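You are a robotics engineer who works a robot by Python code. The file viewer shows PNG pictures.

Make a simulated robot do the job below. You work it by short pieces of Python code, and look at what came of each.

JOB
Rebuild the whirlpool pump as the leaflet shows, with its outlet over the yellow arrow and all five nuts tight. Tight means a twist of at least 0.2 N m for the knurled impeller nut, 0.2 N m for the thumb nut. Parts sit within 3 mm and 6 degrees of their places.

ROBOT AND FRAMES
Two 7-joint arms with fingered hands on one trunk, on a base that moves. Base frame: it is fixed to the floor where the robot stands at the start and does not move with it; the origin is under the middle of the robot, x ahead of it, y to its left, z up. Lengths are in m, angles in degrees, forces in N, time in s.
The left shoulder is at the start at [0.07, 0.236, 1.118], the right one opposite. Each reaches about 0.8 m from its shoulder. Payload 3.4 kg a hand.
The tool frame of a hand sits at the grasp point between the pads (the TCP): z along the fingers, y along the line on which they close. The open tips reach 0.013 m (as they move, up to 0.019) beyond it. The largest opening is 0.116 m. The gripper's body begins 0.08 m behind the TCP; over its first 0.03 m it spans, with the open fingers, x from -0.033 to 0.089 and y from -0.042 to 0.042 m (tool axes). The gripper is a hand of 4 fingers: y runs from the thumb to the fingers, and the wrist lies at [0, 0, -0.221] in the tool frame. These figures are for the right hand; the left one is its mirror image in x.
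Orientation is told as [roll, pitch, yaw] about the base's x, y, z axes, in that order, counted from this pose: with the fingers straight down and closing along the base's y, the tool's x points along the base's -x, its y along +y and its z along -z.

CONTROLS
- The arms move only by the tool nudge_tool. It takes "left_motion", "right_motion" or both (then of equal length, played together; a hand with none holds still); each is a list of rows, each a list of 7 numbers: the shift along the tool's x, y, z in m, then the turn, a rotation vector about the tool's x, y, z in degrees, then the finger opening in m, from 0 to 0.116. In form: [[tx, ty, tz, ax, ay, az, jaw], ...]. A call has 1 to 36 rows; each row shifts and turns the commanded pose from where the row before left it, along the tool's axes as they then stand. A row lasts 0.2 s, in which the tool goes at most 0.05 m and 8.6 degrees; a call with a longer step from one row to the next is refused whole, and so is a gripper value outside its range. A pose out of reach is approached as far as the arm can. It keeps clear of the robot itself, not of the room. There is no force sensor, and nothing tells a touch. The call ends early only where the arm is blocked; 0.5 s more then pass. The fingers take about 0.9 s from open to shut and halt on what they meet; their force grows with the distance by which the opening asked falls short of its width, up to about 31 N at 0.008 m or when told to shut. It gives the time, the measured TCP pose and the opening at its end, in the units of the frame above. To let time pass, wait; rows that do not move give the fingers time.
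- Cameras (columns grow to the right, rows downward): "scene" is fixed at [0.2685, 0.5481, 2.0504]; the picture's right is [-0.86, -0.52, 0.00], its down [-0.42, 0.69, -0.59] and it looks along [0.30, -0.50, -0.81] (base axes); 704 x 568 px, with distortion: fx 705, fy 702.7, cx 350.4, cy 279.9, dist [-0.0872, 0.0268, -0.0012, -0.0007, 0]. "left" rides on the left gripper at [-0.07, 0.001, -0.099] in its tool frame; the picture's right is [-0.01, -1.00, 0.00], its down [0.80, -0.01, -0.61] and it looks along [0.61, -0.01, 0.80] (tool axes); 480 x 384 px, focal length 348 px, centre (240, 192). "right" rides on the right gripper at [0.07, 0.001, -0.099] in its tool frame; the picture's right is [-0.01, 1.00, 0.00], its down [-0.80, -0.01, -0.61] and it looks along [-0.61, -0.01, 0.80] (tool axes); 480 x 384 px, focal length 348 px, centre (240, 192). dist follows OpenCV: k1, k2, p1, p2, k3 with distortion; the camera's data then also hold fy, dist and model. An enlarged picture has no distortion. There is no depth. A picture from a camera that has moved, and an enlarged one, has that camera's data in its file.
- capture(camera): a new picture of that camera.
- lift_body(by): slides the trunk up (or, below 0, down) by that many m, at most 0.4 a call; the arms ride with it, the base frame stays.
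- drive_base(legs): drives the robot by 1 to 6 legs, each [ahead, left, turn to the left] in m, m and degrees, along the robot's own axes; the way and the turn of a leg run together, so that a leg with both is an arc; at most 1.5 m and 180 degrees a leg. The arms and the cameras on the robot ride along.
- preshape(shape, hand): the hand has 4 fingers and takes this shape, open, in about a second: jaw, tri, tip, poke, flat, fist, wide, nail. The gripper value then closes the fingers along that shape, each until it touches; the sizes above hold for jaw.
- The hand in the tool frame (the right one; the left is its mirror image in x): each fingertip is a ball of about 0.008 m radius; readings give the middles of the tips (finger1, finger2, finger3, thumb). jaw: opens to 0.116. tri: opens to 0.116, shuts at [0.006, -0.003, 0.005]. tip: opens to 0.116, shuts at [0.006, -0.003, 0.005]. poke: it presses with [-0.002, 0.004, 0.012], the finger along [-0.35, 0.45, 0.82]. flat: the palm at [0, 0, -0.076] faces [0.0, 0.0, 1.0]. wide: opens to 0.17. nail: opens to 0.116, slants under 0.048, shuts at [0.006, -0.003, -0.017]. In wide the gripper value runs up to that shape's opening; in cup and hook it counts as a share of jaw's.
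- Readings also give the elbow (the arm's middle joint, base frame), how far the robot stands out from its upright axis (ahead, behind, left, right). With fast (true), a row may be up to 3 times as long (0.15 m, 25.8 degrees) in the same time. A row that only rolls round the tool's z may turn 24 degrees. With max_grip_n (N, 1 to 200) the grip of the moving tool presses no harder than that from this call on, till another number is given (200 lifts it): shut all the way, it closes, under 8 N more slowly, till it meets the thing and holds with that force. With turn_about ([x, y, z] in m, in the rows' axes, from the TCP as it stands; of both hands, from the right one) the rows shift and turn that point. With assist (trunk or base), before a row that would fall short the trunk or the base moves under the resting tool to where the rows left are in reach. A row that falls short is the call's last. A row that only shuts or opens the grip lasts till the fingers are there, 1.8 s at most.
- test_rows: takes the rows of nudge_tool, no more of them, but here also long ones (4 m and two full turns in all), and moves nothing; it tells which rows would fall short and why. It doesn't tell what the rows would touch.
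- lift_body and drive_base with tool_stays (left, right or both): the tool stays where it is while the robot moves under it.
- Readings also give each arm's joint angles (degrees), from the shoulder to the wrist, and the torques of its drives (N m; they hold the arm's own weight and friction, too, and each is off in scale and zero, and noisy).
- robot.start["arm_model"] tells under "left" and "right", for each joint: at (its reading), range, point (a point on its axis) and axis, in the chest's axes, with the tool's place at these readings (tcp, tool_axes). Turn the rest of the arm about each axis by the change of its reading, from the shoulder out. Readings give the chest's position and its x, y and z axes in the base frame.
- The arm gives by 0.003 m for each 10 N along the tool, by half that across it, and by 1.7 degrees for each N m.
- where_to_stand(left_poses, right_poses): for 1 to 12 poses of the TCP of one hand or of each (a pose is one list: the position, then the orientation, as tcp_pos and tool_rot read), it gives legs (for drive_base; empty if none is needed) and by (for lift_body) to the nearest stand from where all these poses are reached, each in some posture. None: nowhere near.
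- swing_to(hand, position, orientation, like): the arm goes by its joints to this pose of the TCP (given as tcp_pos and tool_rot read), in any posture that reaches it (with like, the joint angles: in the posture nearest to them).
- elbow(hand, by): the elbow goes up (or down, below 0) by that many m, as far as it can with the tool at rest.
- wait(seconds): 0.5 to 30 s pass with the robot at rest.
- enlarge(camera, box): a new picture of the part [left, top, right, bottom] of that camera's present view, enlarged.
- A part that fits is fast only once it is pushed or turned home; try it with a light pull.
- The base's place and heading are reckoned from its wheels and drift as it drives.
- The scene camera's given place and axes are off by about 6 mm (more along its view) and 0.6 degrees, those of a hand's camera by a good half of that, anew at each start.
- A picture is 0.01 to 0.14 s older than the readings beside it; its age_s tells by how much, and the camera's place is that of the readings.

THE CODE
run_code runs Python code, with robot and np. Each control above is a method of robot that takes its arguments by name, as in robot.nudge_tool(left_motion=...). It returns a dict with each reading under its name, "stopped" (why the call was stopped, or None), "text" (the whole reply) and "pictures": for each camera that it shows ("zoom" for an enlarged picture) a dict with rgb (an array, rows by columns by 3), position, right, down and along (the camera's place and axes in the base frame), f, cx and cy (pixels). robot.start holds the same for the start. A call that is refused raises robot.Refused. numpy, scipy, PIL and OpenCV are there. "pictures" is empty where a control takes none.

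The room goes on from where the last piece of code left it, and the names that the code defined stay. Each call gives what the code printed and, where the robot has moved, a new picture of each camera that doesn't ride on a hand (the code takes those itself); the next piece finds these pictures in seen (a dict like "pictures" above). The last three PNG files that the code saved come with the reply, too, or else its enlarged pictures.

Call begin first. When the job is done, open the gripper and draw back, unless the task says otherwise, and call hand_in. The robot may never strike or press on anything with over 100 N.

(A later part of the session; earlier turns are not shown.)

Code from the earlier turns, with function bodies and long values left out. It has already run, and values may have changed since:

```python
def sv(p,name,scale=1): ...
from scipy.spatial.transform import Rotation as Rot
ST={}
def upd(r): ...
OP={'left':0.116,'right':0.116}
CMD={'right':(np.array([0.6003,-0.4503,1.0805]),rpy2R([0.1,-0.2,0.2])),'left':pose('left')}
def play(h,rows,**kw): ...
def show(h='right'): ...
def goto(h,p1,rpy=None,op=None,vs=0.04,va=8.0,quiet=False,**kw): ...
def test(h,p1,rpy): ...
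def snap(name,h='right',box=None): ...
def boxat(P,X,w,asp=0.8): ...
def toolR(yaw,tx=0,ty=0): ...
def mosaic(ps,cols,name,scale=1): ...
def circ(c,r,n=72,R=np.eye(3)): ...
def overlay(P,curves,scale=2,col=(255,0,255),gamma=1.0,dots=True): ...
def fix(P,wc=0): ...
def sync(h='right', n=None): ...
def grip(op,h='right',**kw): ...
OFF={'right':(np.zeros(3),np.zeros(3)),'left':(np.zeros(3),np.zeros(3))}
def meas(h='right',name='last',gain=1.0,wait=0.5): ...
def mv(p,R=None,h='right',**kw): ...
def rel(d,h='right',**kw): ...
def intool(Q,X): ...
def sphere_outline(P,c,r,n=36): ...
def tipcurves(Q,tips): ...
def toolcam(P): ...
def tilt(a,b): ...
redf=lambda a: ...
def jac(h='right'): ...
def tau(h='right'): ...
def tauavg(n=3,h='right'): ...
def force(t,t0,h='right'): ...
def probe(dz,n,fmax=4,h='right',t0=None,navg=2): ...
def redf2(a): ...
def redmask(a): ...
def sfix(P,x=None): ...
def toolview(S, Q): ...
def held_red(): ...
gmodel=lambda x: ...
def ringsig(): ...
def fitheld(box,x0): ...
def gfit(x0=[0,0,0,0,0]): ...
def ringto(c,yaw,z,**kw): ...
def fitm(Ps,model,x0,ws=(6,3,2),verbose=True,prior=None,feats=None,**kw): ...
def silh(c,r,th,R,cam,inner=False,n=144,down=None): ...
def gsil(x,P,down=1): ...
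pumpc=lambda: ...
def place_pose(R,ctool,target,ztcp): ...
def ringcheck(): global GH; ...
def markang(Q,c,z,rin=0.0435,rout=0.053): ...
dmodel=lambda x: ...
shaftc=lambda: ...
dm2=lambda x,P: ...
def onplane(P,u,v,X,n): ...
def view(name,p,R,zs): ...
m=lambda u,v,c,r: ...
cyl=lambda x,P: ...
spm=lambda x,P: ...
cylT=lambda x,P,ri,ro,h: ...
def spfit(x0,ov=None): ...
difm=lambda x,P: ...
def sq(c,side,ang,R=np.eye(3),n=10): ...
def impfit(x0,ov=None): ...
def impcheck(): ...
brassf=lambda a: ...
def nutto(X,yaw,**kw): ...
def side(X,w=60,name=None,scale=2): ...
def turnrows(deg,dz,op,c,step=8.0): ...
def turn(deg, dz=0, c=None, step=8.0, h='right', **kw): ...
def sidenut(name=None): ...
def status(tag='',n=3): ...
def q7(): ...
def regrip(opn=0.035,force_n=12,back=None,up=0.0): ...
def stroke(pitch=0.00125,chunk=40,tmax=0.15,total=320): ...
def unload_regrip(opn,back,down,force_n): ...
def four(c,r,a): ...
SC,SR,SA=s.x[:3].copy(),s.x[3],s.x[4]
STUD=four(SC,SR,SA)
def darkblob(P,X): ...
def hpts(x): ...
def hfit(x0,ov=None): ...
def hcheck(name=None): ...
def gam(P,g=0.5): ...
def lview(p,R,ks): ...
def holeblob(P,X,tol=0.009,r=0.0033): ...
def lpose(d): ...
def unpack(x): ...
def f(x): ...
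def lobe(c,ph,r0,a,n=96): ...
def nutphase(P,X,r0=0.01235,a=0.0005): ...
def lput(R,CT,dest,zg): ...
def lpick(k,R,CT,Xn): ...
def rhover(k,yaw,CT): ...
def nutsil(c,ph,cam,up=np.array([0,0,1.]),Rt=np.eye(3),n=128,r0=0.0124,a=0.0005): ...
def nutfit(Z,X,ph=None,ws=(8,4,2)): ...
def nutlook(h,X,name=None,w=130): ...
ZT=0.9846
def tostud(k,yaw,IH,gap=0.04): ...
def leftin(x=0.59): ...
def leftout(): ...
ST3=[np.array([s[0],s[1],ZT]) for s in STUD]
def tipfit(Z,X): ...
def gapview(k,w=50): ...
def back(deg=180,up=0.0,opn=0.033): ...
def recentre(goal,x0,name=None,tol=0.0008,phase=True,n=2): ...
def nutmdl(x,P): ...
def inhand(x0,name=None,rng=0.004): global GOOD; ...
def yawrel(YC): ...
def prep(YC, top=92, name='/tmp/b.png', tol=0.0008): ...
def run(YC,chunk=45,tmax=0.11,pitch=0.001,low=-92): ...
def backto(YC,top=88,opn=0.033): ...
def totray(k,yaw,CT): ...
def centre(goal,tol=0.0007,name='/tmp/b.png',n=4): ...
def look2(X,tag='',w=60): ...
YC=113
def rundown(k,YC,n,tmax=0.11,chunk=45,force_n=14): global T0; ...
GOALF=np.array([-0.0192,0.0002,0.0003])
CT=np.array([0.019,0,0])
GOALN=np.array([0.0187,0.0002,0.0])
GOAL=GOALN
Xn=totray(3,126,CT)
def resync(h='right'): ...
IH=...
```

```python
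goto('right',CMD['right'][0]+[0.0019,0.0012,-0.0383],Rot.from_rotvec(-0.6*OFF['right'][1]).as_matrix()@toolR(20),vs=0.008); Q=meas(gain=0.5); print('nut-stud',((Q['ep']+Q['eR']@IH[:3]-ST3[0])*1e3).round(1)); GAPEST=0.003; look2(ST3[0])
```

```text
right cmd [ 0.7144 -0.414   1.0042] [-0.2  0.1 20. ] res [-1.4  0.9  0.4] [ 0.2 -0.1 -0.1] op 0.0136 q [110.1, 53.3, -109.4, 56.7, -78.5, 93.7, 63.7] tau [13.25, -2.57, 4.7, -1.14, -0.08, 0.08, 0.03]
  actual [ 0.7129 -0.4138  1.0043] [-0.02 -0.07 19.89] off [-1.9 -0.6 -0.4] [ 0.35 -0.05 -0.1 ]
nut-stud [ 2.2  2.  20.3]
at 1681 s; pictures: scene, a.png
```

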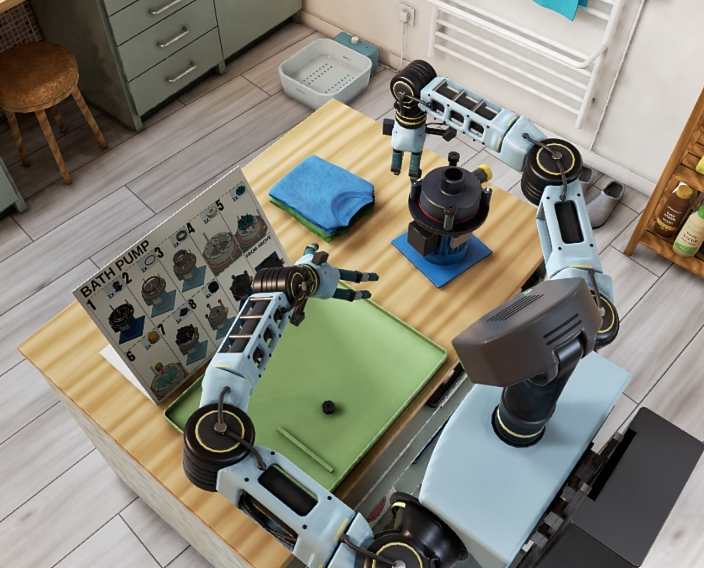

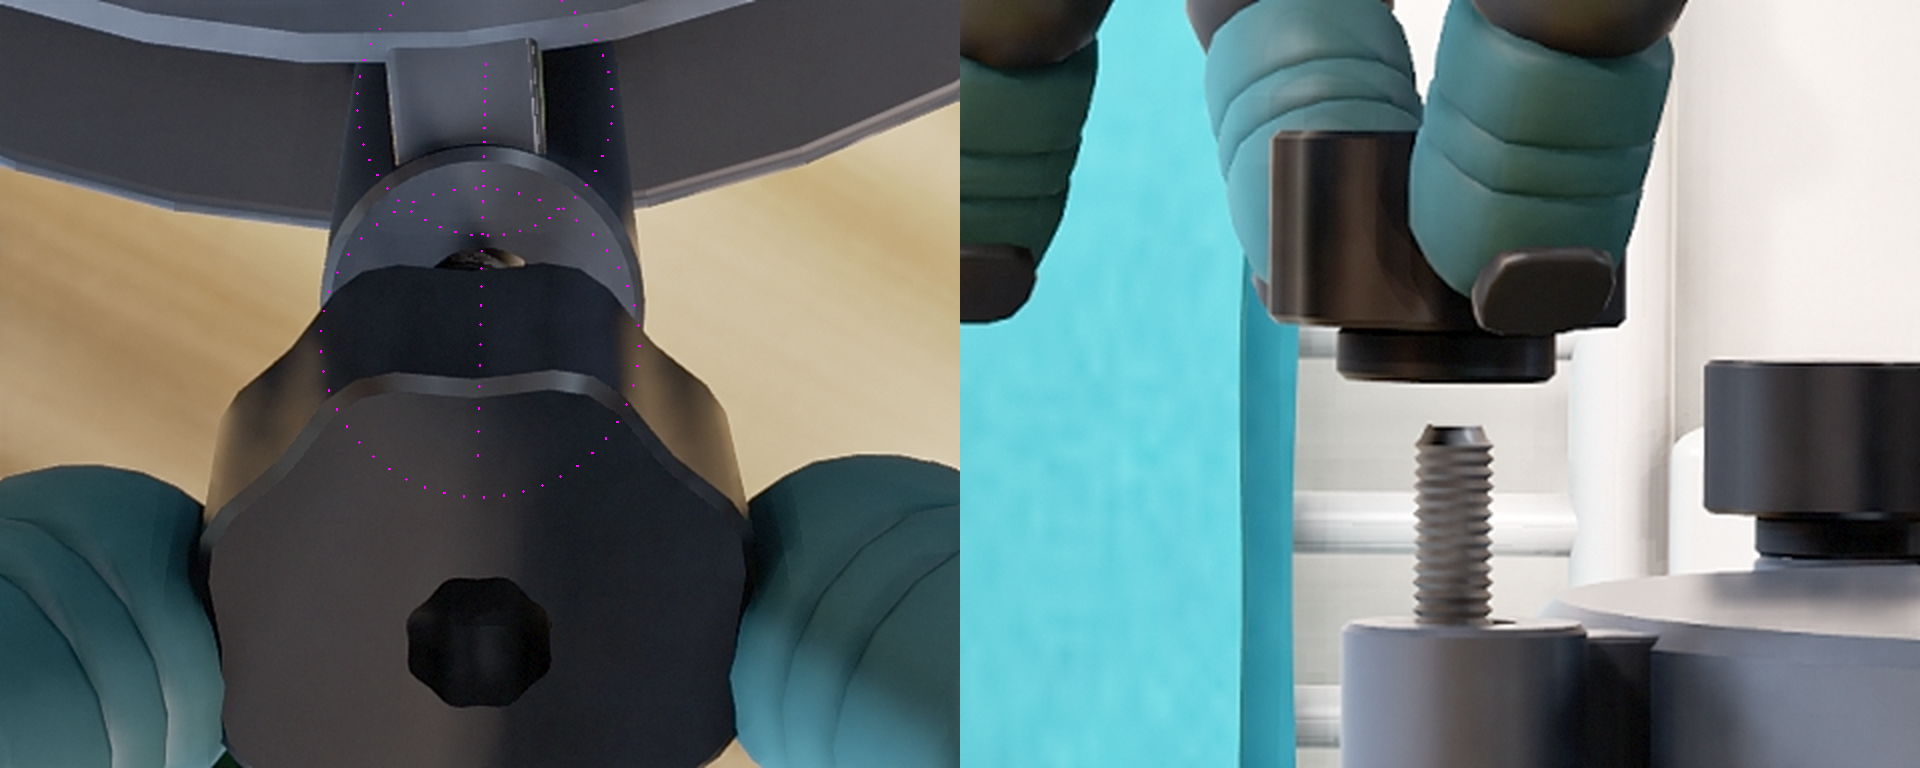

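```python
rel([-0.0003,-0.0005,0],quiet=True); T0=tauavg(6); YC=23
hit=probe(0.001,19,fmax=2.8,t0=T0); Q=meas(gain=0); IH2=inhand(IH); ims=[gapview(0)]; print(hit,yawrel(YC))
if hit and Q['ep'][2]<0.9925:
    NT=np.array([IH2[0],IH2[1],0]); done,stop=run(YC,45,low=-88); ims.append(gapview(0))
mosaic(ims,2,'/tmp/a.png',1.5); show('right')
```

```text
z_nom 1.0028 dev [-0.4  2.  -0.8] F [-0.1  0.   0.3] fz 0.3 t7 0.02 op 0.0126
z_nom 1.0018 dev [ 0.8  0.8 -0.1] F [ 0.  -0.  -0.3] fz -0.3 t7 0.03 op 0.013
z_nom 1.0008 dev [ 0.1  0.7 -0.7] F [-0.1  0.1  0. ] fz 0.0 t7 0.03 op 0.013
z_nom 0.9998 dev [ 1.2  0.9 -1.1] F [-0.1  0.2  0.4] fz 0.4 t7 0.03 op 0.013
z_nom 0.9988 dev [ 0.5  1.5 -0.3] F [-0.3  0.1  0.6] fz 0.4 t7 0.03 op 0.013
z_nom 0.9978 dev [-0.5  0.8  1. ] F [-0.1  0.1  0.4] fz 0.3 t7 0.01 op 0.013
z_nom 0.9968 dev [-0.5  0.8  2. ] F [ 0.1 -0.  -0.1] fz -0.1 t7 0.01 op 0.013
z_nom 0.9958 dev [ 0.5  1.7 -0.2] F [-0.8  0.4  0.8] fz 0.5 t7 0.01 op 0.013
z_nom 0.9948 dev [ 0.1  0.9 -1.1] F [-0.2 -0.   0.1] fz -0.0 t7 -0.01 op 0.013
z_nom 0.9938 dev [-0.5  2.  -1. ] F [-0.1  0.1  0.4] fz 0.3 t7 -0.00 op 0.013
z_nom 0.9928 dev [-0.3  0.9 -0.9] F [-0.1  0.2  0.5] fz 0.5 t7 0.03 op 0.013
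z_nom 0.9918 dev [-0.3  0.9  0.2] F [ 0.1  0.1 -0.2] fz -0.2 t7 0.00 op 0.013
z_nom 0.9908 dev [ 0.4  0.9 -1. ] F [-1.2 -0.3 -0.2] fz -0.8 t7 0.01 op 0.013
z_nom 0.9898 dev [ 0.3  1.  -0.4] F [-1.2 -0.8  1.8] fz 1.1 t7 0.06 op 0.013
z_nom 0.9888 dev [0.3 1.  0.6] F [-0.8 -1.2  2.1] fz 1.5 t7 0.00 op 0.013
z_nom 0.9878 dev [-0.9  2.1  0.7] F [-0.8 -1.7  4.2] fz 3.6 t7 0.06 op 0.013
  actual [ 0.7117 -0.4143  0.9892] [-0.03  0.02 20.02] off [-1.9 -0.6 -0.4] [ 0.35 -0.05 -0.1 ]
  in hand [19.8   1.29 -1.52] phase 23.3 tilt -0.3 good 117 op 0.013
True -2.9624531178323537
45 yaw -25 q7 105 t7 0.070 tnut 0.046 F [-1.9 -0.4  5. ] res [-2.  -0.7  1.3] lag 0.3 op 0.0134
85 yaw -65 q7 145 t7 0.085 tnut 0.036 F [-1.5 -2.7  5.6] res [-2.4 -0.9  0.8] lag 0.1 op 0.0134
right cmd [ 0.7023 -0.4386  0.9881] [ -0.1  -0.2 -65. ] res [-2.4 -0.9  0.8] [ 0.2 -0.1  0.1] op 0.0134 q [110.3, 55.2, -113.3, 55.3, -77.2, 91.1, 144.8] tau [10.3, -4.05, 3.83, -0.21, 0.65, -0.18, 0.06]
at 1704 s; pictures: scene, a.png
```

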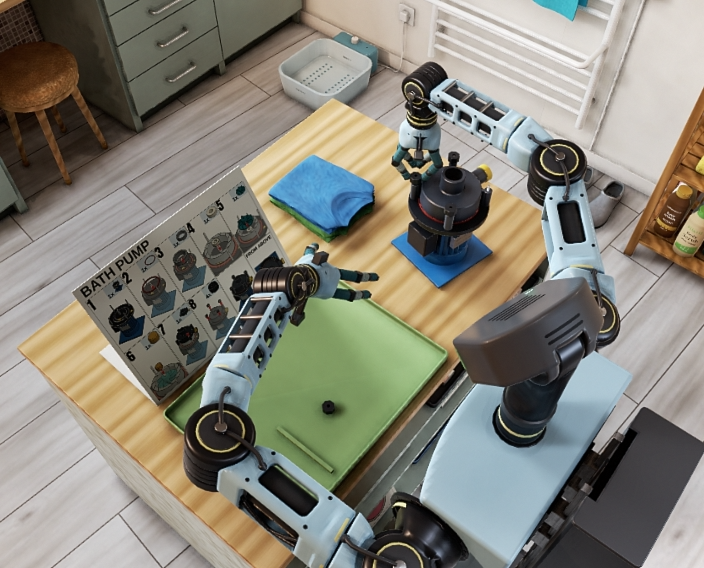

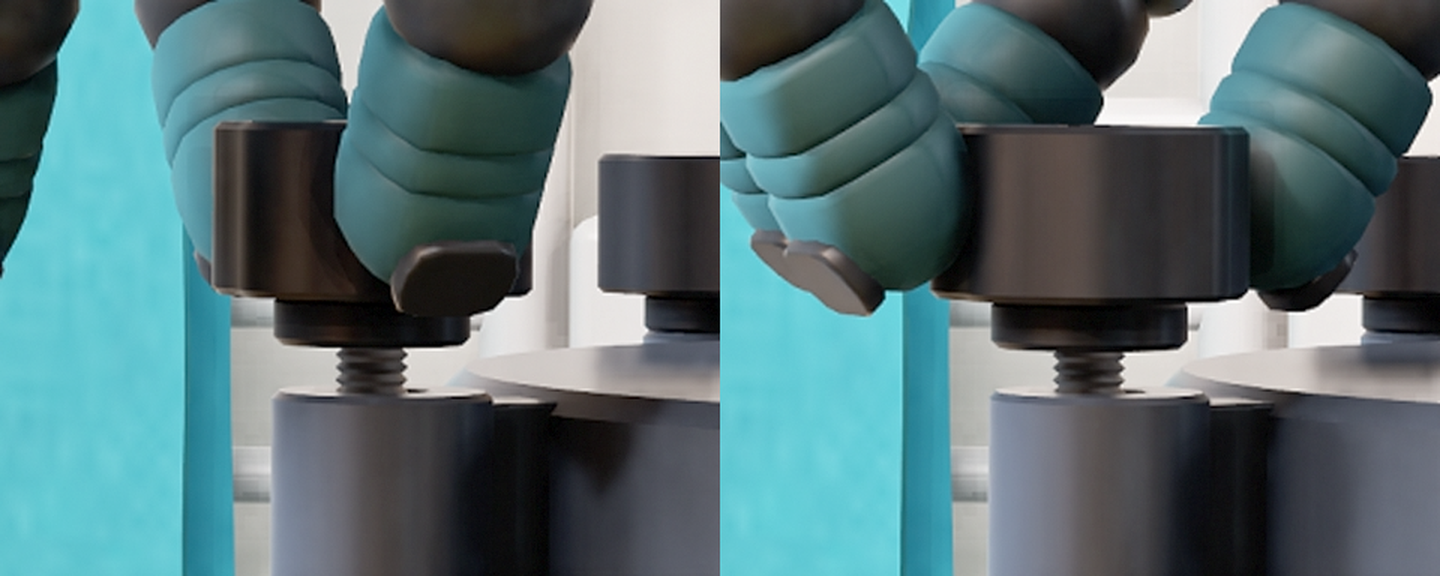

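```python
def run(YC,chunk=45,tmax=0.11,pitch=0.001,low=-92):
    done=0
    while yawrel(YC)>low+3:
        rem=yawrel(YC)-low; a=rem/np.ceil(rem/(chunk+3)); turn(a,pitch*a/360); done+=a; t7,F=status(round(done),n=2)
        tn=t7+NT[0]*(CMD['right'][1].T@F)[1]
        if abs(tn)>tmax or abs(t7)>tmax+0.08 or np.abs(F).max()>10: return done,True
    return done,False
def rundown(k,YC,n,tmax=0.11,chunk=60,force_n=14):
    global T0,TOT
    ims=[]; stop=False
    for s in range(n):
        backto(YC,top=93); x=prep(YC,top=99)
        if x is None: break
        T0=tauavg(3); OP['right']=0.0; play('right',[[0,0,0,0,0,0,0.0]],max_grip_n=force_n); done,stop=run(YC,chunk,tmax=tmax); ims.append(gapview(k)); TOT+=done; print('total',round(TOT))
        if stop: break
    if ims: mosaic(ims,3,'/tmp/a.png',1.0)
    print(ST['right_elbow'],ST['right_joint angles']); return stop
NT=np.array([0.0187,0.0003,0]); GOAL=GOALN; TOT=85
rel([0,0,0.002],quiet=True)
rundown(0,YC,6)
```

```text
in hand [16.47  1.6  -1.78] phase 22.8 tilt -0.1 good 136 op 0.0339
  in hand [18.37  0.65 -0.54] phase 22.8 tilt -0.2 good 139 op 0.0339
62 yaw 54 q7 33 t7 0.055 tnut 0.034 F [ 3.2  2.5 -2.2] res [-0.4  1.8 -0.8] lag 0.1 op 0.0151
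123 yaw -7 q7 90 t7 0.045 tnut 0.046 F [ 4.3 -0.5 -2.5] res [ 1.7  0.3 -1.8] lag -0.1 op 0.0138
185 yaw -69 q7 150 t7 0.020 tnut 0.062 F [ 3.  -1.5 -2.4] res [-0.1 -1.  -0.7] lag -0.5 op 0.0137
total 270
  in hand [18.04  0.97  0.37] phase 4.1 tilt -0.2 good 135 op 0.0337
  in hand [17.93 -0.01  0.05] phase 22.6 tilt -0.5 good 140 op 0.0337
53 yaw 37 q7 49 t7 0.000 tnut 0.037 F [ 0.1  2.5 -2.8] res [ 1.2  0.2 -0.1] lag 0.1 op 0.014
106 yaw -16 q7 98 t7 0.050 tnut 0.030 F [ 2.6 -1.9 -1.3] res [ 1.3  1.1 -0.5] lag -0.1 op 0.0141
158 yaw -69 q7 150 t7 -0.005 tnut 0.033 F [ 2.8 -1.6 -1.5] res [ 0.2  1.  -0.3] lag -0.3 op 0.0141
total 428
  in hand [17.34  0.37  0.22] phase 14.6 tilt -0.3 good 131 op 0.033
  in hand [19.11  0.08  0.67] phase 23.0 tilt -0.1 good 143 op 0.033
49 yaw 30 q7 56 t7 0.055 tnut 0.045 F [ 3.4  1.3 -2.2] res [ 2.  -0.1  0.7] lag -0.5 op 0.0136
99 yaw -20 q7 102 t7 0.045 tnut 0.041 F [ 5.6 -2.3 -2.3] res [ 1.6 -0.6 -0.4] lag -0.1 op 0.0136
148 yaw -69 q7 150 t7 0.020 tnut 0.054 F [ 3.5 -4.  -1.7] res [ 1.  -1.6 -0.9] lag -0.3 op 0.0131
total 576
  in hand [18.71  1.03  0.83] phase 24.7 tilt -0.2 good 133 op 0.0329
  in hand [18.41  0.14  0.74] phase 23.0 tilt -0.5 good 143 op 0.0329
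61 yaw 53 q7 35 t7 -0.010 tnut 0.027 F [-1.   2.  -3.3] res [1.9 1.8 0.7] lag -0.1 op 0.0152
122 yaw -8 q7 91 t7 0.025 tnut 0.052 F [ 1.6  1.2 -2.8] res [ 0.5 -0.3  0.4] lag -0.3 op 0.015
183 yaw -69 q7 151 t7 0.000 tnut 0.067 F [ 3.7  0.2 -3.5] res [ 2.1 -0.8  0.5] lag -0.7 op 0.0144
total 759
  in hand [17.46  1.58  0.52] phase 20.4 tilt -0.4 good 137 op 0.0339
  in hand [19.03 -0.11  0.46] phase 21.8 tilt -0.1 good 143 op 0.0339
62 yaw 56 q7 33 t7 0.045 tnut 0.032 F [ 1.9  1.5 -3.1] res [2.  0.6 0.9] lag -0.3 op 0.0146
125 yaw -7 q7 90 t7 0.005 tnut 0.052 F [ 4.4  2.  -3.8] res [ 2.1 -0.6  0.8] lag -0.6 op 0.0141
187 yaw -69 q7 151 t7 -0.045 tnut 0.027 F [ 4.6 -1.2 -2.1] res [ 1.9 -1.6  0.1] lag -0.6 op 0.0142
total 946
  in hand [18.56  1.99  0.91] phase 12.0 tilt -0.0 good 132 op 0.0347
  in hand [17.53 -2.04  1.51] phase 22.4 tilt -0.5 good 144 op 0.0347
  in hand [18.32  0.45 -0.38] phase 22.5 tilt -0.5 good 146 op 0.0347
50 yaw 31 q7 55 t7 0.020 tnut 0.024 F [-0.   0.2  0.4] res [ 2.5 -0.2  1.9] lag -0.5 op 0.0149
100 yaw -19 q7 101 t7 0.040 tnut 0.058 F [ 3.3 -0.1  0.3] res [2.3 0.1 0.4] lag -0.8 op 0.0143
150 yaw -69 q7 150 t7 0.000 tnut 0.051 F [ 3.6 -1.8  0.3] res [ 0.5 -0.8  2. ] lag -0.7 op 0.0143
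total 1097
[0.4004, -0.3577, 1.1979] [111.6, 56.2, -114.6, 57.5, -76.6, 90.8, 150.4]
at 1812 s; pictures: scene, b.png, a.png
```

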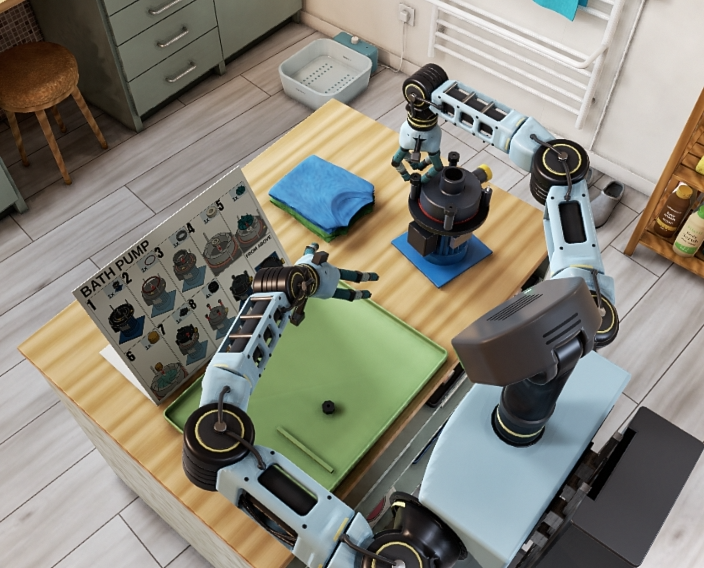

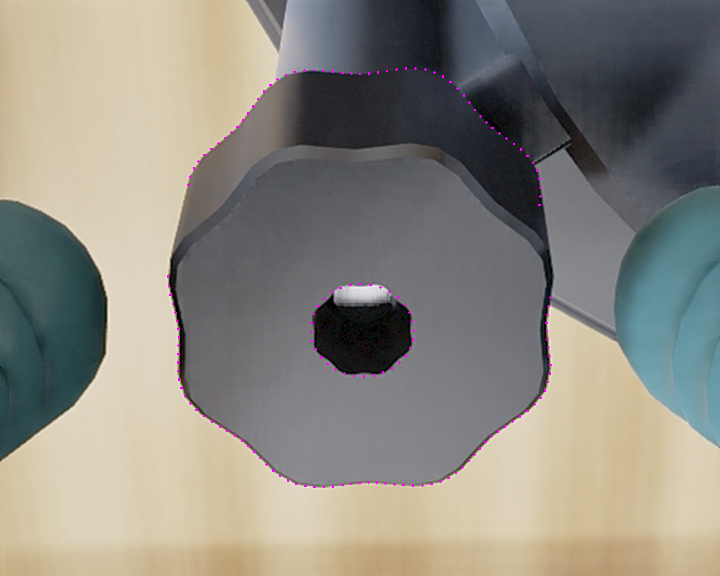

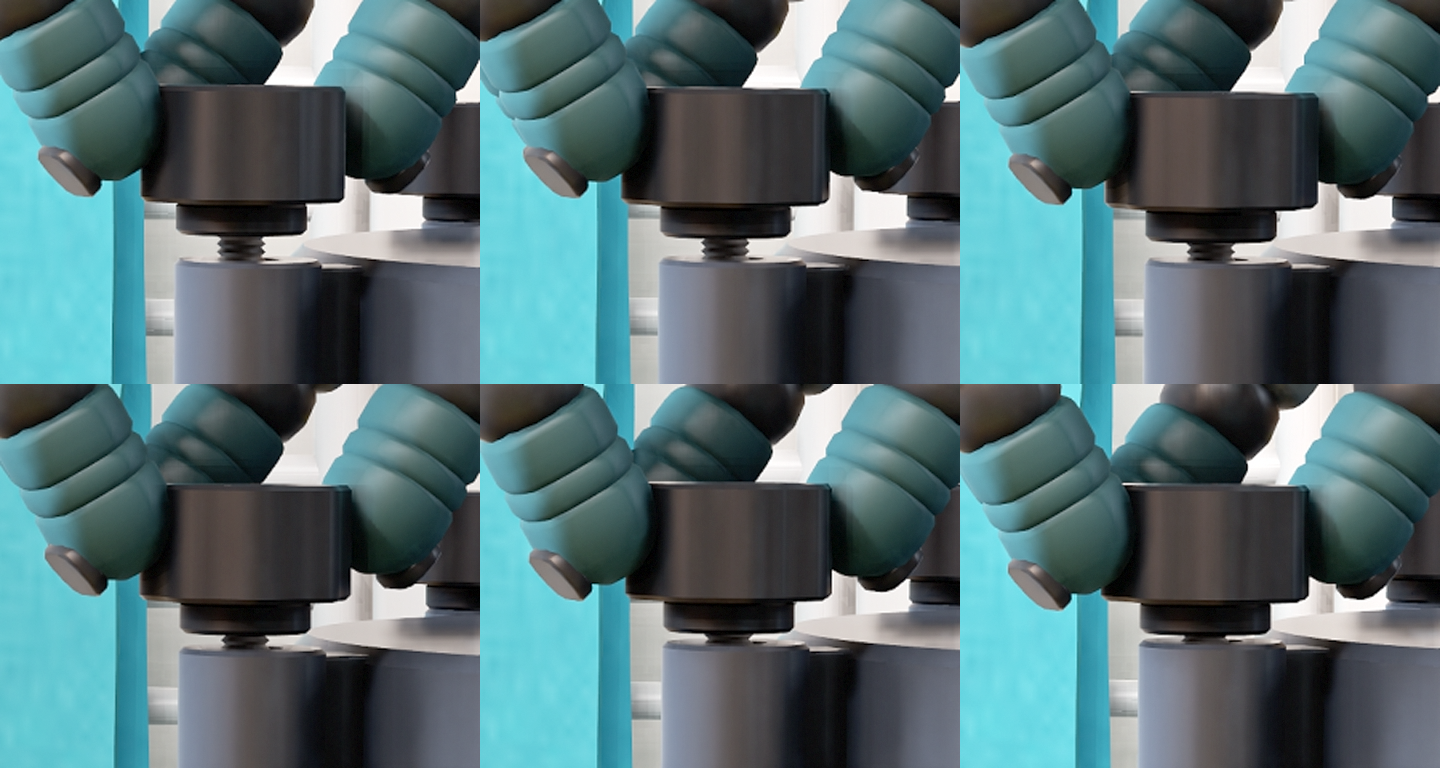

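```python
st=rundown(0,YC,1)
if not st: rundown(0,YC,3,chunk=24,force_n=18)
```

```text
in hand [18.51  0.24 -0.47] phase 14.4 tilt -0.4 good 132 op 0.0323
  in hand [19.68  0.89 -0.09] phase 23.0 tilt -0.6 good 143 op 0.0323
  in hand [19.01 -0.14 -0.39] phase 22.7 tilt -0.5 good 145 op 0.0323
49 yaw 30 q7 56 t7 0.010 tnut -0.000 F [ 2.1  0.5 -3.1] res [ 2.5 -0.4  1.9] lag -0.2 op 0.0155
99 yaw -20 q7 102 t7 0.020 tnut 0.036 F [ 1.9  0.2 -3. ] res [3.3 0.3 1.8] lag -0.2 op 0.0153
148 yaw -69 q7 150 t7 -0.020 tnut 0.029 F [ 3.1 -0.8 -2.2] res [ 2.9 -1.7  1.7] lag -0.6 op 0.0143
total 1245
[0.4002, -0.359, 1.1987] [110.9, 56.4, -113.5, 57.5, -77.5, 90.9, 150.3]
  in hand [18.03  1.1   0.42] phase 22.9 tilt -0.3 good 135 op 0.0338
  in hand [18.78 -0.43 -0.87] phase 22.9 tilt -0.3 good 139 op 0.0338
  in hand [18.87 -0.55 -0.57] phase 22.8 tilt -0.4 good 141 op 0.0338
26 yaw 90 q7 -0 t7 0.015 tnut 0.021 F [-0.3  2.  -1.5] res [ 2.5 -0.9  3.3] lag -0.3 op 0.0187
53 yaw 63 q7 25 t7 0.025 tnut 0.042 F [ 1.4  4.8 -3.2] res [ 3.3 -0.4  1.4] lag -0.6 op 0.0179
79 yaw 37 q7 50 t7 -0.010 tnut 0.042 F [ 1.2  4.3 -2.8] res [ 2.9 -0.2  1.6] lag -0.6 op 0.0184
106 yaw 10 q7 74 t7 0.005 tnut 0.047 F [ 3.4  2.9 -3.3] res [ 3.  -0.2  2.2] lag -0.7 op 0.0184
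132 yaw -16 q7 100 t7 0.010 tnut 0.068 F [ 5.5  1.6 -3. ] res [4.1 0.5 3.4] lag -0.9 op 0.0181
159 yaw -43 q7 125 t7 -0.100 tnut 0.021 F [ 8.8  0.7 -2.6] res [3.6 0.4 2.1] lag -0.9 op 0.0181
185 yaw -69 q7 151 t7 -0.035 tnut 0.071 F [ 6.   0.1 -2.8] res [ 3.6 -1.2  1.5] lag -1.0 op 0.0181
total 1430
  in hand [19.08  0.4   1.02] phase 20.8 tilt -0.4 good 139 op 0.0324
  in hand [18.82  0.66  0.47] phase 21.0 tilt -0.4 good 139 op 0.0324
26 yaw 90 q7 1 t7 0.120 tnut 0.050 F [ 3.8  1.6 -0.8] res [2.2 0.7 2.4] lag -0.5 op 0.0139
53 yaw 63 q7 26 t7 0.145 tnut 0.054 F [ 5.1 -0.7 -1.2] res [4.9 0.4 1.7] lag -0.8 op 0.0139
79 yaw 37 q7 50 t7 0.140 tnut 0.100 F [ 5.4  1.3 -1.3] res [ 4.3 -0.1  3.3] lag -0.4 op 0.0139
106 yaw 10 q7 74 t7 0.215 tnut 0.170 F [ 5.1 -1.5 -1.2] res [ 4.2 -0.   2.5] lag -0.6 op 0.0139
total 1535
[0.4042, -0.3536, 1.1952] [108.1, 55.1, -108.8, 58.8, -79.3, 91.6, 74.5]
at 1870 s; pictures: scene, b.png, a.png
```

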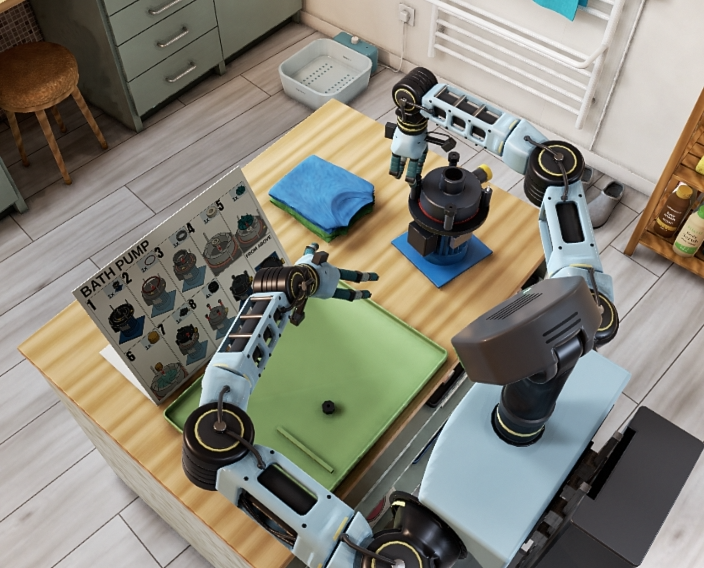

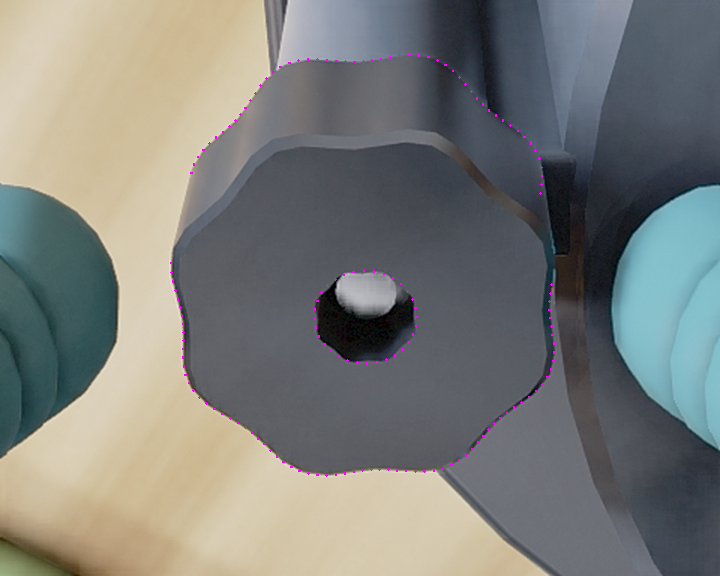

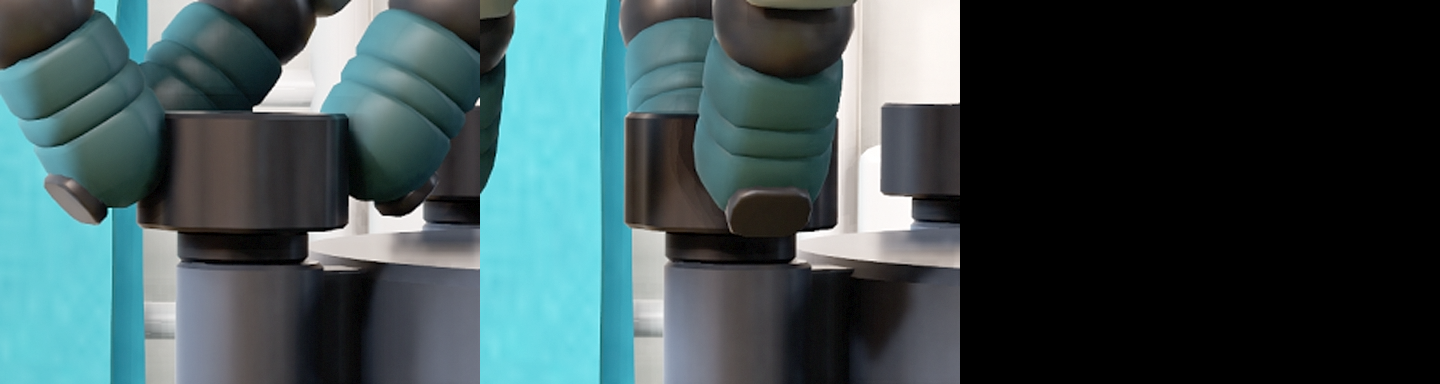

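```python
grip(0.034); rel([0,0,0.015],vs=0.008,quiet=True); rel([0,0,0.06],vs=0.03,quiet=True); Q=meas(); resync()
leftout()
CT=np.array([-0.019,0,0]); GOAL=GOALF
Xn=totray(4,129,CT)
if Xn is not None:
    x=centre(GOAL); meas(gain=0.5)
    if x is not None:
        grip(0.0,max_grip_n=12); rel([0,0,0.008],vs=0.008,quiet=True); rel([0,0,0.04],vs=0.015,quiet=True)
        IH=inhand(np.r_[GOAL,0],'/tmp/a.png')
        R=toolR(20); print(test('right',place_pose(R,CT,STUD[2],1.04),R))
```

```text
op 0.0348 tips [[0.0197, 0.0255, 0.0049], [-0.0188, 0.0239, 0.0047], [-0.0189, -0.0242, 0.0037], [0.0181, -0.025, 0.0038]]
  actual [ 0.7095 -0.4176  1.0638] [ 0.1  -0.25  9.52] off [ 2.3 -1.1  4.9] [ 0.4  -0.24 -0.77]
left cmd [0.56 0.33 1.08] [-0. 30. 88.] res [ 0.1  1.4 -2.1] [0.  0.3 0.1] op 0.1147 q [116.9, 99.8, -86.0, 133.2, -49.9, 93.1, 49.0] tau [2.78, -4.04, 4.01, -1.75, 0.06, -0.42, 0.05]
right cmd [ 0.63 -0.08  0.97] [  0.   0. 129.] res [-0.2  1.9 -3.7] [-0.3  0.1 -0.1] op 0.0387 q [107.8, 44.0, -102.9, 112.9, -78.6, 85.1, 19.9] tau [11.09, -0.51, 5.79, -1.87, -0.08, -0.09, 0.0]
elbow [0.4455, -0.3205, 1.2137]
  actual [0.6348 0.0252 0.8572] [  0.39   0.19 128.95] off [-2.4  0.5 -2.8] [-0.39  0.18 -0.05]
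  actual [0.6395 0.0239 0.814 ] [  0.08   0.28 129.01] off [-0.2 -0.3 -3.8] [-0.66  0.07 -0.04]
  nut [0.6262 0.0384 0.785 ] in tool [-19.7   1.2  28.9] phase 16.5 score 67
elbow [0.5153, -0.2314, 1.146] q [91.2, 20.8, -111.6, 99.5, -92.8, 69.1, 32.0]
  actual [0.6367 0.0246 0.7964] [  0.11  -0.25 128.98] off [-0.8 -0.  -4.1] [-0.58  0.22 -0.05]
  in hand [-21.22  -1.84   1.87] phase 22.2 tilt -0.1 good 134 op 0.0386
  in hand [-19.5   -0.38   1.33] phase 22.6 tilt -0.2 good 133 op 0.0386
  in hand [-19.71  -0.45   0.83] phase 22.5 tilt -0.1 good 139 op 0.0386
  actual [0.6366 0.0253 0.7831] [ -0.34  -0.21 128.99] off [-1.7 -0.8 -4. ] [-0.39  0.16 -0.06]
op 0.0044 tips [[0.0188, 0.0058, 0.0052], [-0.0193, 0.0164, 0.0039], [-0.0189, -0.0199, 0.0041], [0.0181, -0.0041, 0.0044]]
  in hand [-19.62  -1.62  -0.51] phase 21.0 tilt -0.1 good 132 op 0.0044
every row is in reach
at 1896 s; pictures: scene, b.png, a.png
```

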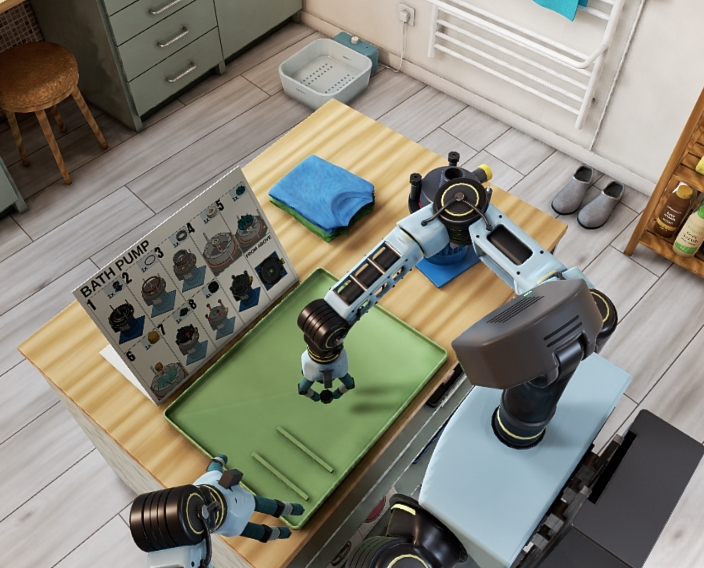

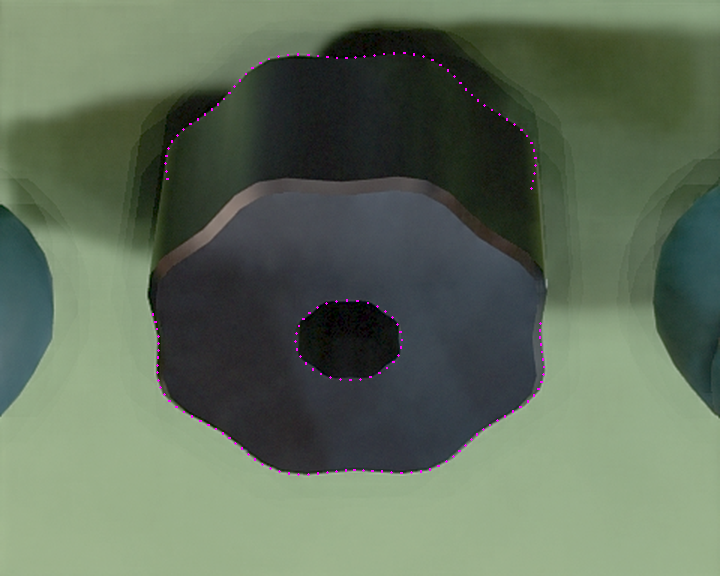

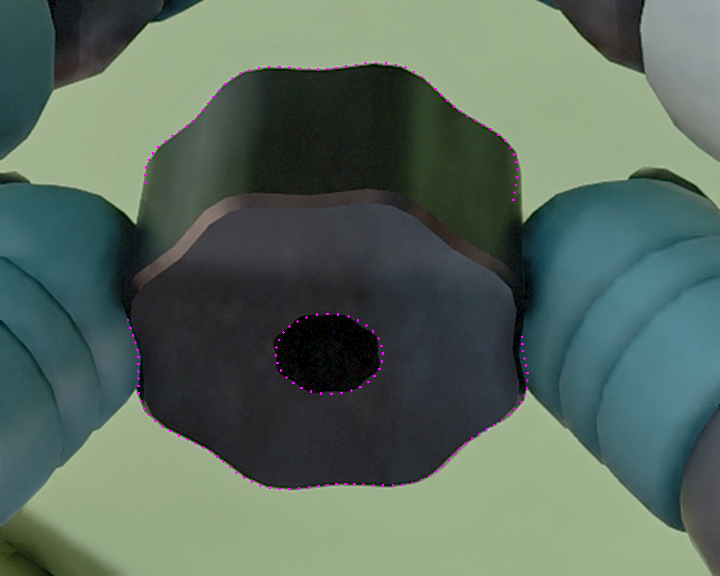

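```python
R=toolR(20); c=np.array([IH[0],IH[1],0])
mv([0.61,-0.10,0.98],toolR(75),vs=0.03,quiet=True); mv([0.58,-0.22,1.055],R,vs=0.03,quiet=True); show('right'); print(ST['right_elbow'])
if ST['right_elbow'][2]>1.2: upd(robot.elbow(hand='right',by=1.195-ST['right_elbow'][2])); show('right')
mv(place_pose(R,c,STUD[2],1.055),R,vs=0.03); Q=meas(gain=0.8); print(ST['right_elbow'])
leftin(0.56)
IH=inhand(IH); c=np.array([IH[0],IH[1],0]); Xs=ST3[2].copy()
mv(place_pose(R,c,Xs,ZT+0.018+0.018),R,vs=0.01); Q=meas(gain=0.7)
print('nut-stud',((Q['ep']+Q['eR']@IH[:3]-Xs)*1e3).round(1))
Z=fix(snap('z',box=boxat(Q,Xs,80))); sv({'rgb':overlay(Z,[circ(Xs,0.002,16),circ(Xs-[0,0,0.014],0.009,40)],2,gamma=0.7)},'/tmp/b.png',1)
PL=fix(snap('l','left')); ZL=fix(snap('lz','left',box=boxat(PL,Xs+[0,0,0.012],60))); sv({'rgb':gam(ZL,0.8)[::-1,::-1]},'/tmp/c.png',2)
```

```text
right cmd [ 0.5817 -0.2192  1.059 ] [ 0.3 -0.3 20.1] res [-1.   0.7 -3. ] [-0.   0.1 -0.1] op 0.0044 q [124.4, 70.1, -103.9, 116.5, -71.2, 101.1, 108.8] tau [8.47, -3.96, 5.17, -1.66, -0.08, 0.05, 0.02]
[0.3288, -0.3846, 1.2083]
right cmd [ 0.5817 -0.2192  1.059 ] [ 0.3 -0.3 20.1] res [-0.8  0.8 -3.2] [-0.1  0.   0. ] op 0.0044 q [120.1, 70.4, -99.2, 116.5, -72.2, 102.2, 109.2] tau [8.5, -2.97, 5.33, -1.57, -0.1, 0.09, 0.06]
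right cmd [ 0.5342 -0.4848  1.059 ] [ 0.3 -0.3 20.1] res [-0.9  0.7 -1.3] [-0.4  0.2 -0.1] op 0.0044 q [115.8, 87.6, -93.2, 84.2, -91.4, 112.6, 58.1] tau [6.37, -5.35, 5.15, -0.01, -0.01, -0.05, -0.03]
  actual [ 0.5334 -0.4843  1.0579] [-0.02  0.12 20.07] off [-1.   0.3 -1.7] [-0.44  0.24 -0.  ]
[0.2634, -0.399, 1.1639]
left cmd [ 0.56  -0.13   0.985] [-0. 50. 88.] res [ 0.9  1.5 -2.7] [0.  0.3 0.1] op 0.1147 q [95.3, 13.2, -99.8, 109.1, -104.5, 31.7, 111.7] tau [9.78, 0.56, 6.57, -0.51, -0.29, -0.75, 0.04]
  in hand [-19.66  -1.76  -0.77] phase 19.6 tilt -0.3 good 113 op 0.0044
right cmd [ 0.5334 -0.4858  1.0223] [ 0.3 -0.4 20. ] res [-0.8  0.2 -1.9] [-0.5  0.4 -0. ] op 0.0044 q [112.3, 90.2, -95.4, 87.2, -91.1, 106.9, 58.5] tau [6.3, -3.97, 5.5, 0.33, -0.07, -0.08, -0.02]
  actual [ 0.5327 -0.4862  1.0205] [-0.02  0.09 20.08] off [-0.8 -0.2 -1.8] [-0.48  0.3   0.05]
nut-stud [ 0.2 -0.7 36.7]
at 1910 s; pictures: scene, b.png, c.png
```

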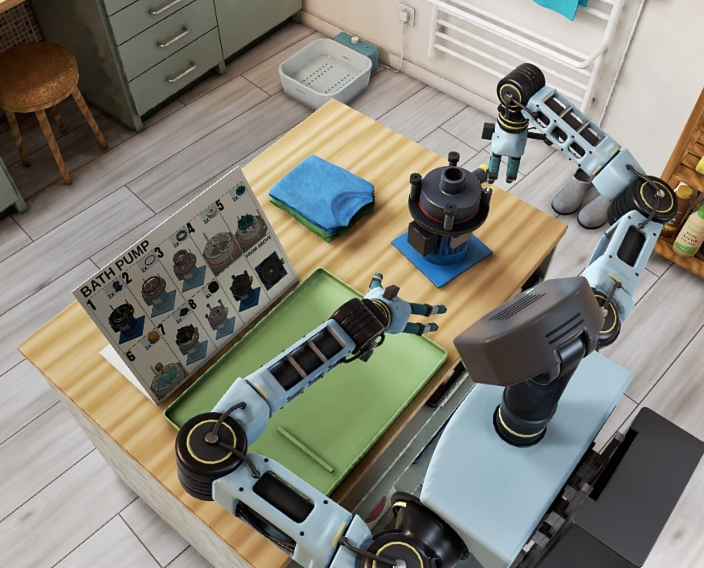

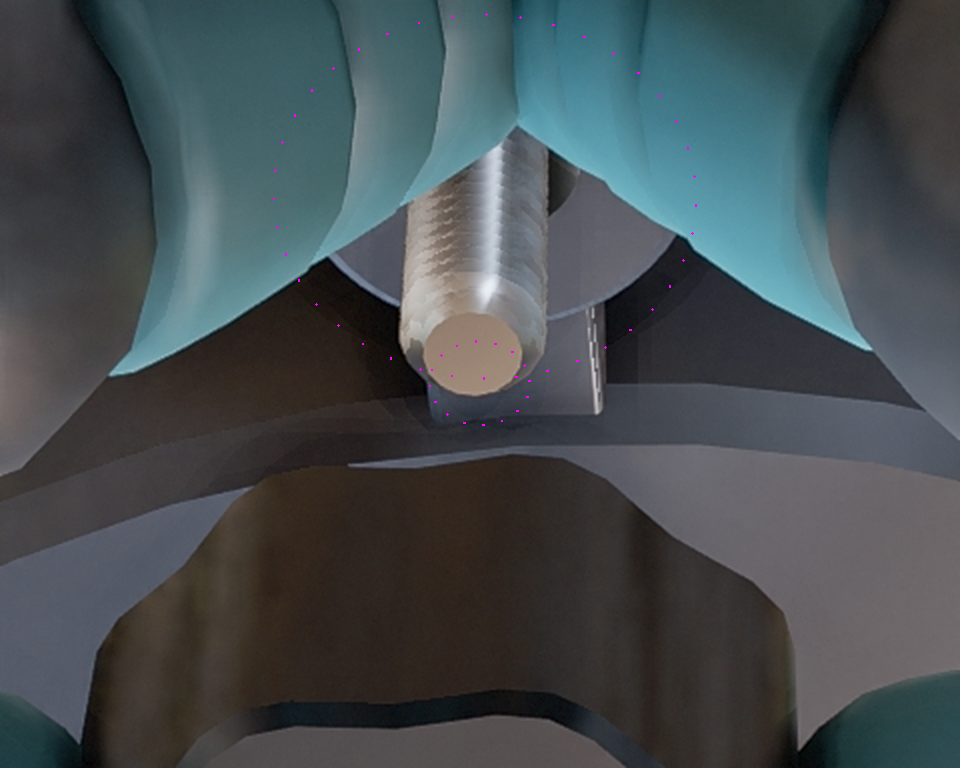

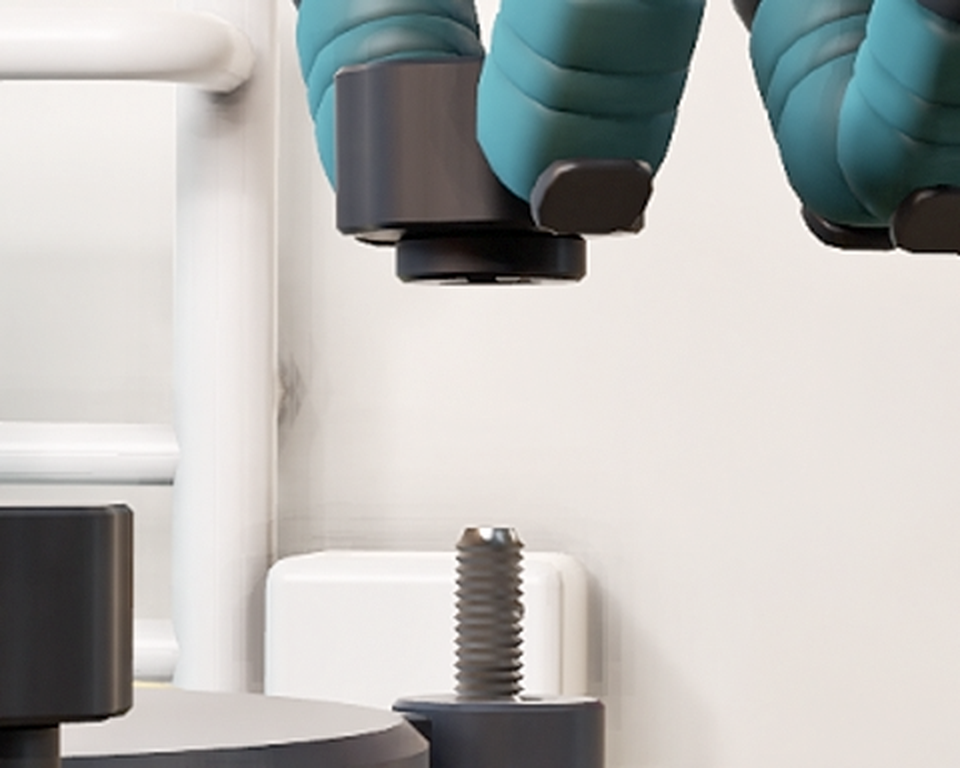

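```python
rel([0.0,0.0004,-0.0175],vs=0.005); Q=meas(gain=0.5); print('nut-stud',((Q['ep']+Q['eR']@IH[:3]-Xs)*1e3).round(1)); GAPEST=0.0033; look2(ST3[2])
```

```text
right cmd [ 0.5334 -0.4854  1.0048] [ 0.3 -0.4 20. ] res [-0.5  0.1  0.4] [-0.5  0.3 -0. ] op 0.0044 q [110.5, 91.3, -96.3, 88.4, -91.1, 104.1, 58.7] tau [6.12, -3.34, 5.59, 0.15, -0.03, -0.11, 0.03]
  actual [ 0.5325 -0.4853  1.0043] [ 0.02  0.12 20.09] off [-0.9 -0.1 -1.2] [-0.47  0.33  0.07]
nut-stud [ 0.1  0.2 20.4]
at 1912 s; pictures: scene, a.png
```

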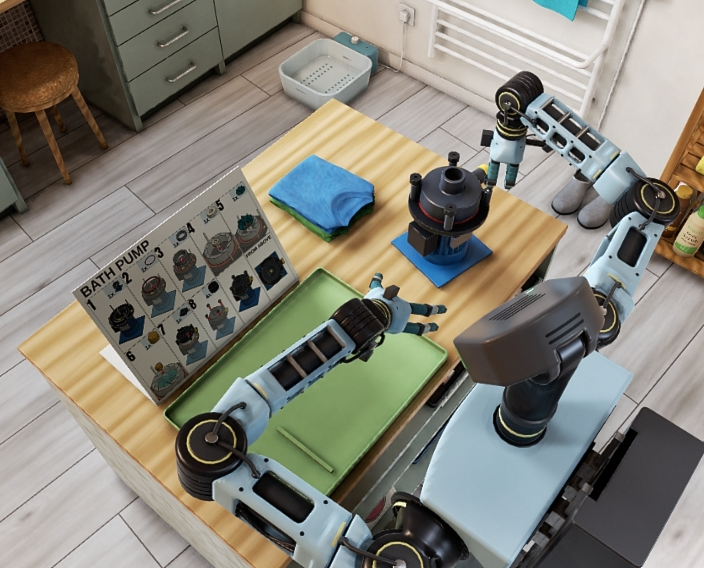

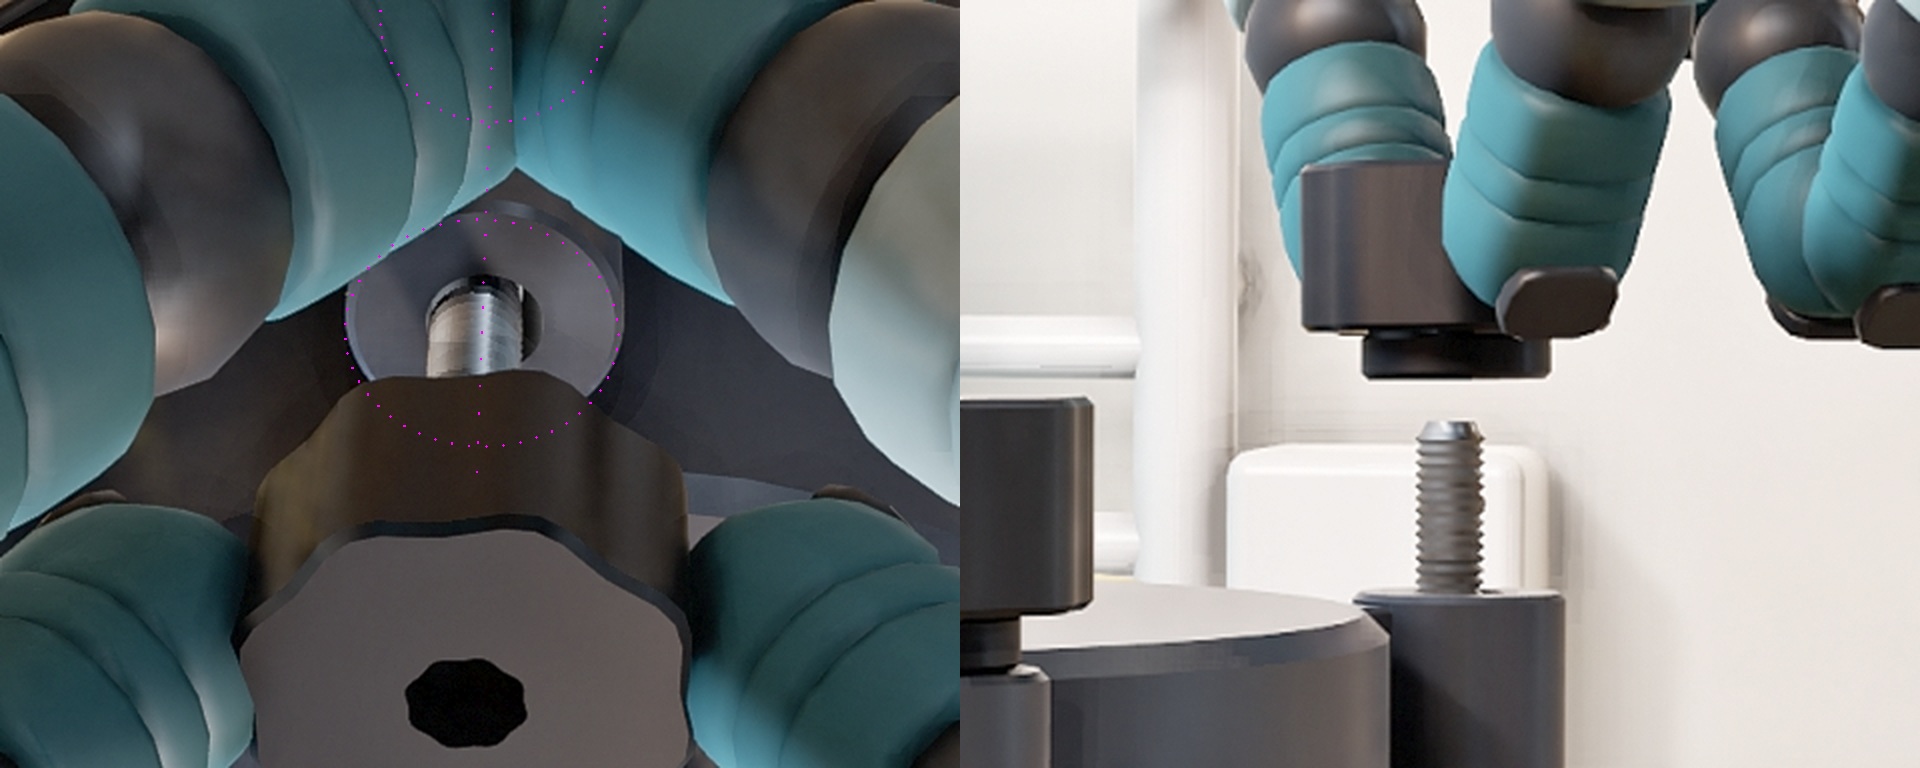

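```python
rel([0.0004,-0.0002,0],quiet=True); T0=tauavg(6); YC=23
hit=probe(0.001,19,fmax=2.8,t0=T0); Q=meas(gain=0); IH2=inhand(IH); ims=[gapview(2)]; print(hit,yawrel(YC))
if hit and Q['ep'][2]<0.9925:
    NT=np.array([IH2[0]+0.0004,IH2[1],0]); done,stop=run(YC,45,low=-88); ims.append(gapview(2))
mosaic(ims,2,'/tmp/a.png',1.5); show('right')
```

```text
z_nom 1.0027 dev [ 0.7 -0.3  0. ] F [-0.1 -0.   0.2] fz 0.2 t7 -0.00 op 0.0044
z_nom 1.0017 dev [-0.4  1.2 -0.8] F [-0.2 -0.   0.3] fz 0.2 t7 0.02 op 0.0044
z_nom 1.0007 dev [-0.3  1.2  0.2] F [-0.1 -0.  -0. ] fz -0.0 t7 -0.02 op 0.0044
z_nom 0.9997 dev [ 0.6 -0.3  0.9] F [-0.1  0.   0.5] fz 0.4 t7 -0.03 op 0.0044
z_nom 0.9987 dev [-0.7  0.1 -0.1] F [-0.1  0.   0.4] fz 0.3 t7 -0.02 op 0.0042
z_nom 0.9977 dev [-0.8  0.6  0.7] F [ 0.1 -0.2  0.2] fz 0.2 t7 0.01 op 0.0038
z_nom 0.9967 dev [0.6 1.4 1.6] F [ 0.6 -1.6  2.7] fz 3.0 t7 -0.02 op 0.0038
  actual [ 0.5324 -0.4848  0.9975] [-0.13  0.03 19.97] off [-0.9 -0.1 -1.2] [-0.47  0.33  0.07]
  in hand [-19.47  -1.93  -2.15] phase 14.7 tilt -0.2 good 118 op 0.0038
True -2.998231165658666
right cmd [ 0.5338 -0.4856  0.9978] [ 0.3 -0.4 20. ] res [-0.2  1.4  0.5] [-0.5  0.2 -0.1] op 0.0038 q [109.8, 91.9, -96.7, 89.1, -91.0, 103.0, 59.0] tau [5.31, -3.81, 4.64, 0.24, 0.32, 0.23, -0.04]
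at 1923 s; pictures: scene, a.png
```

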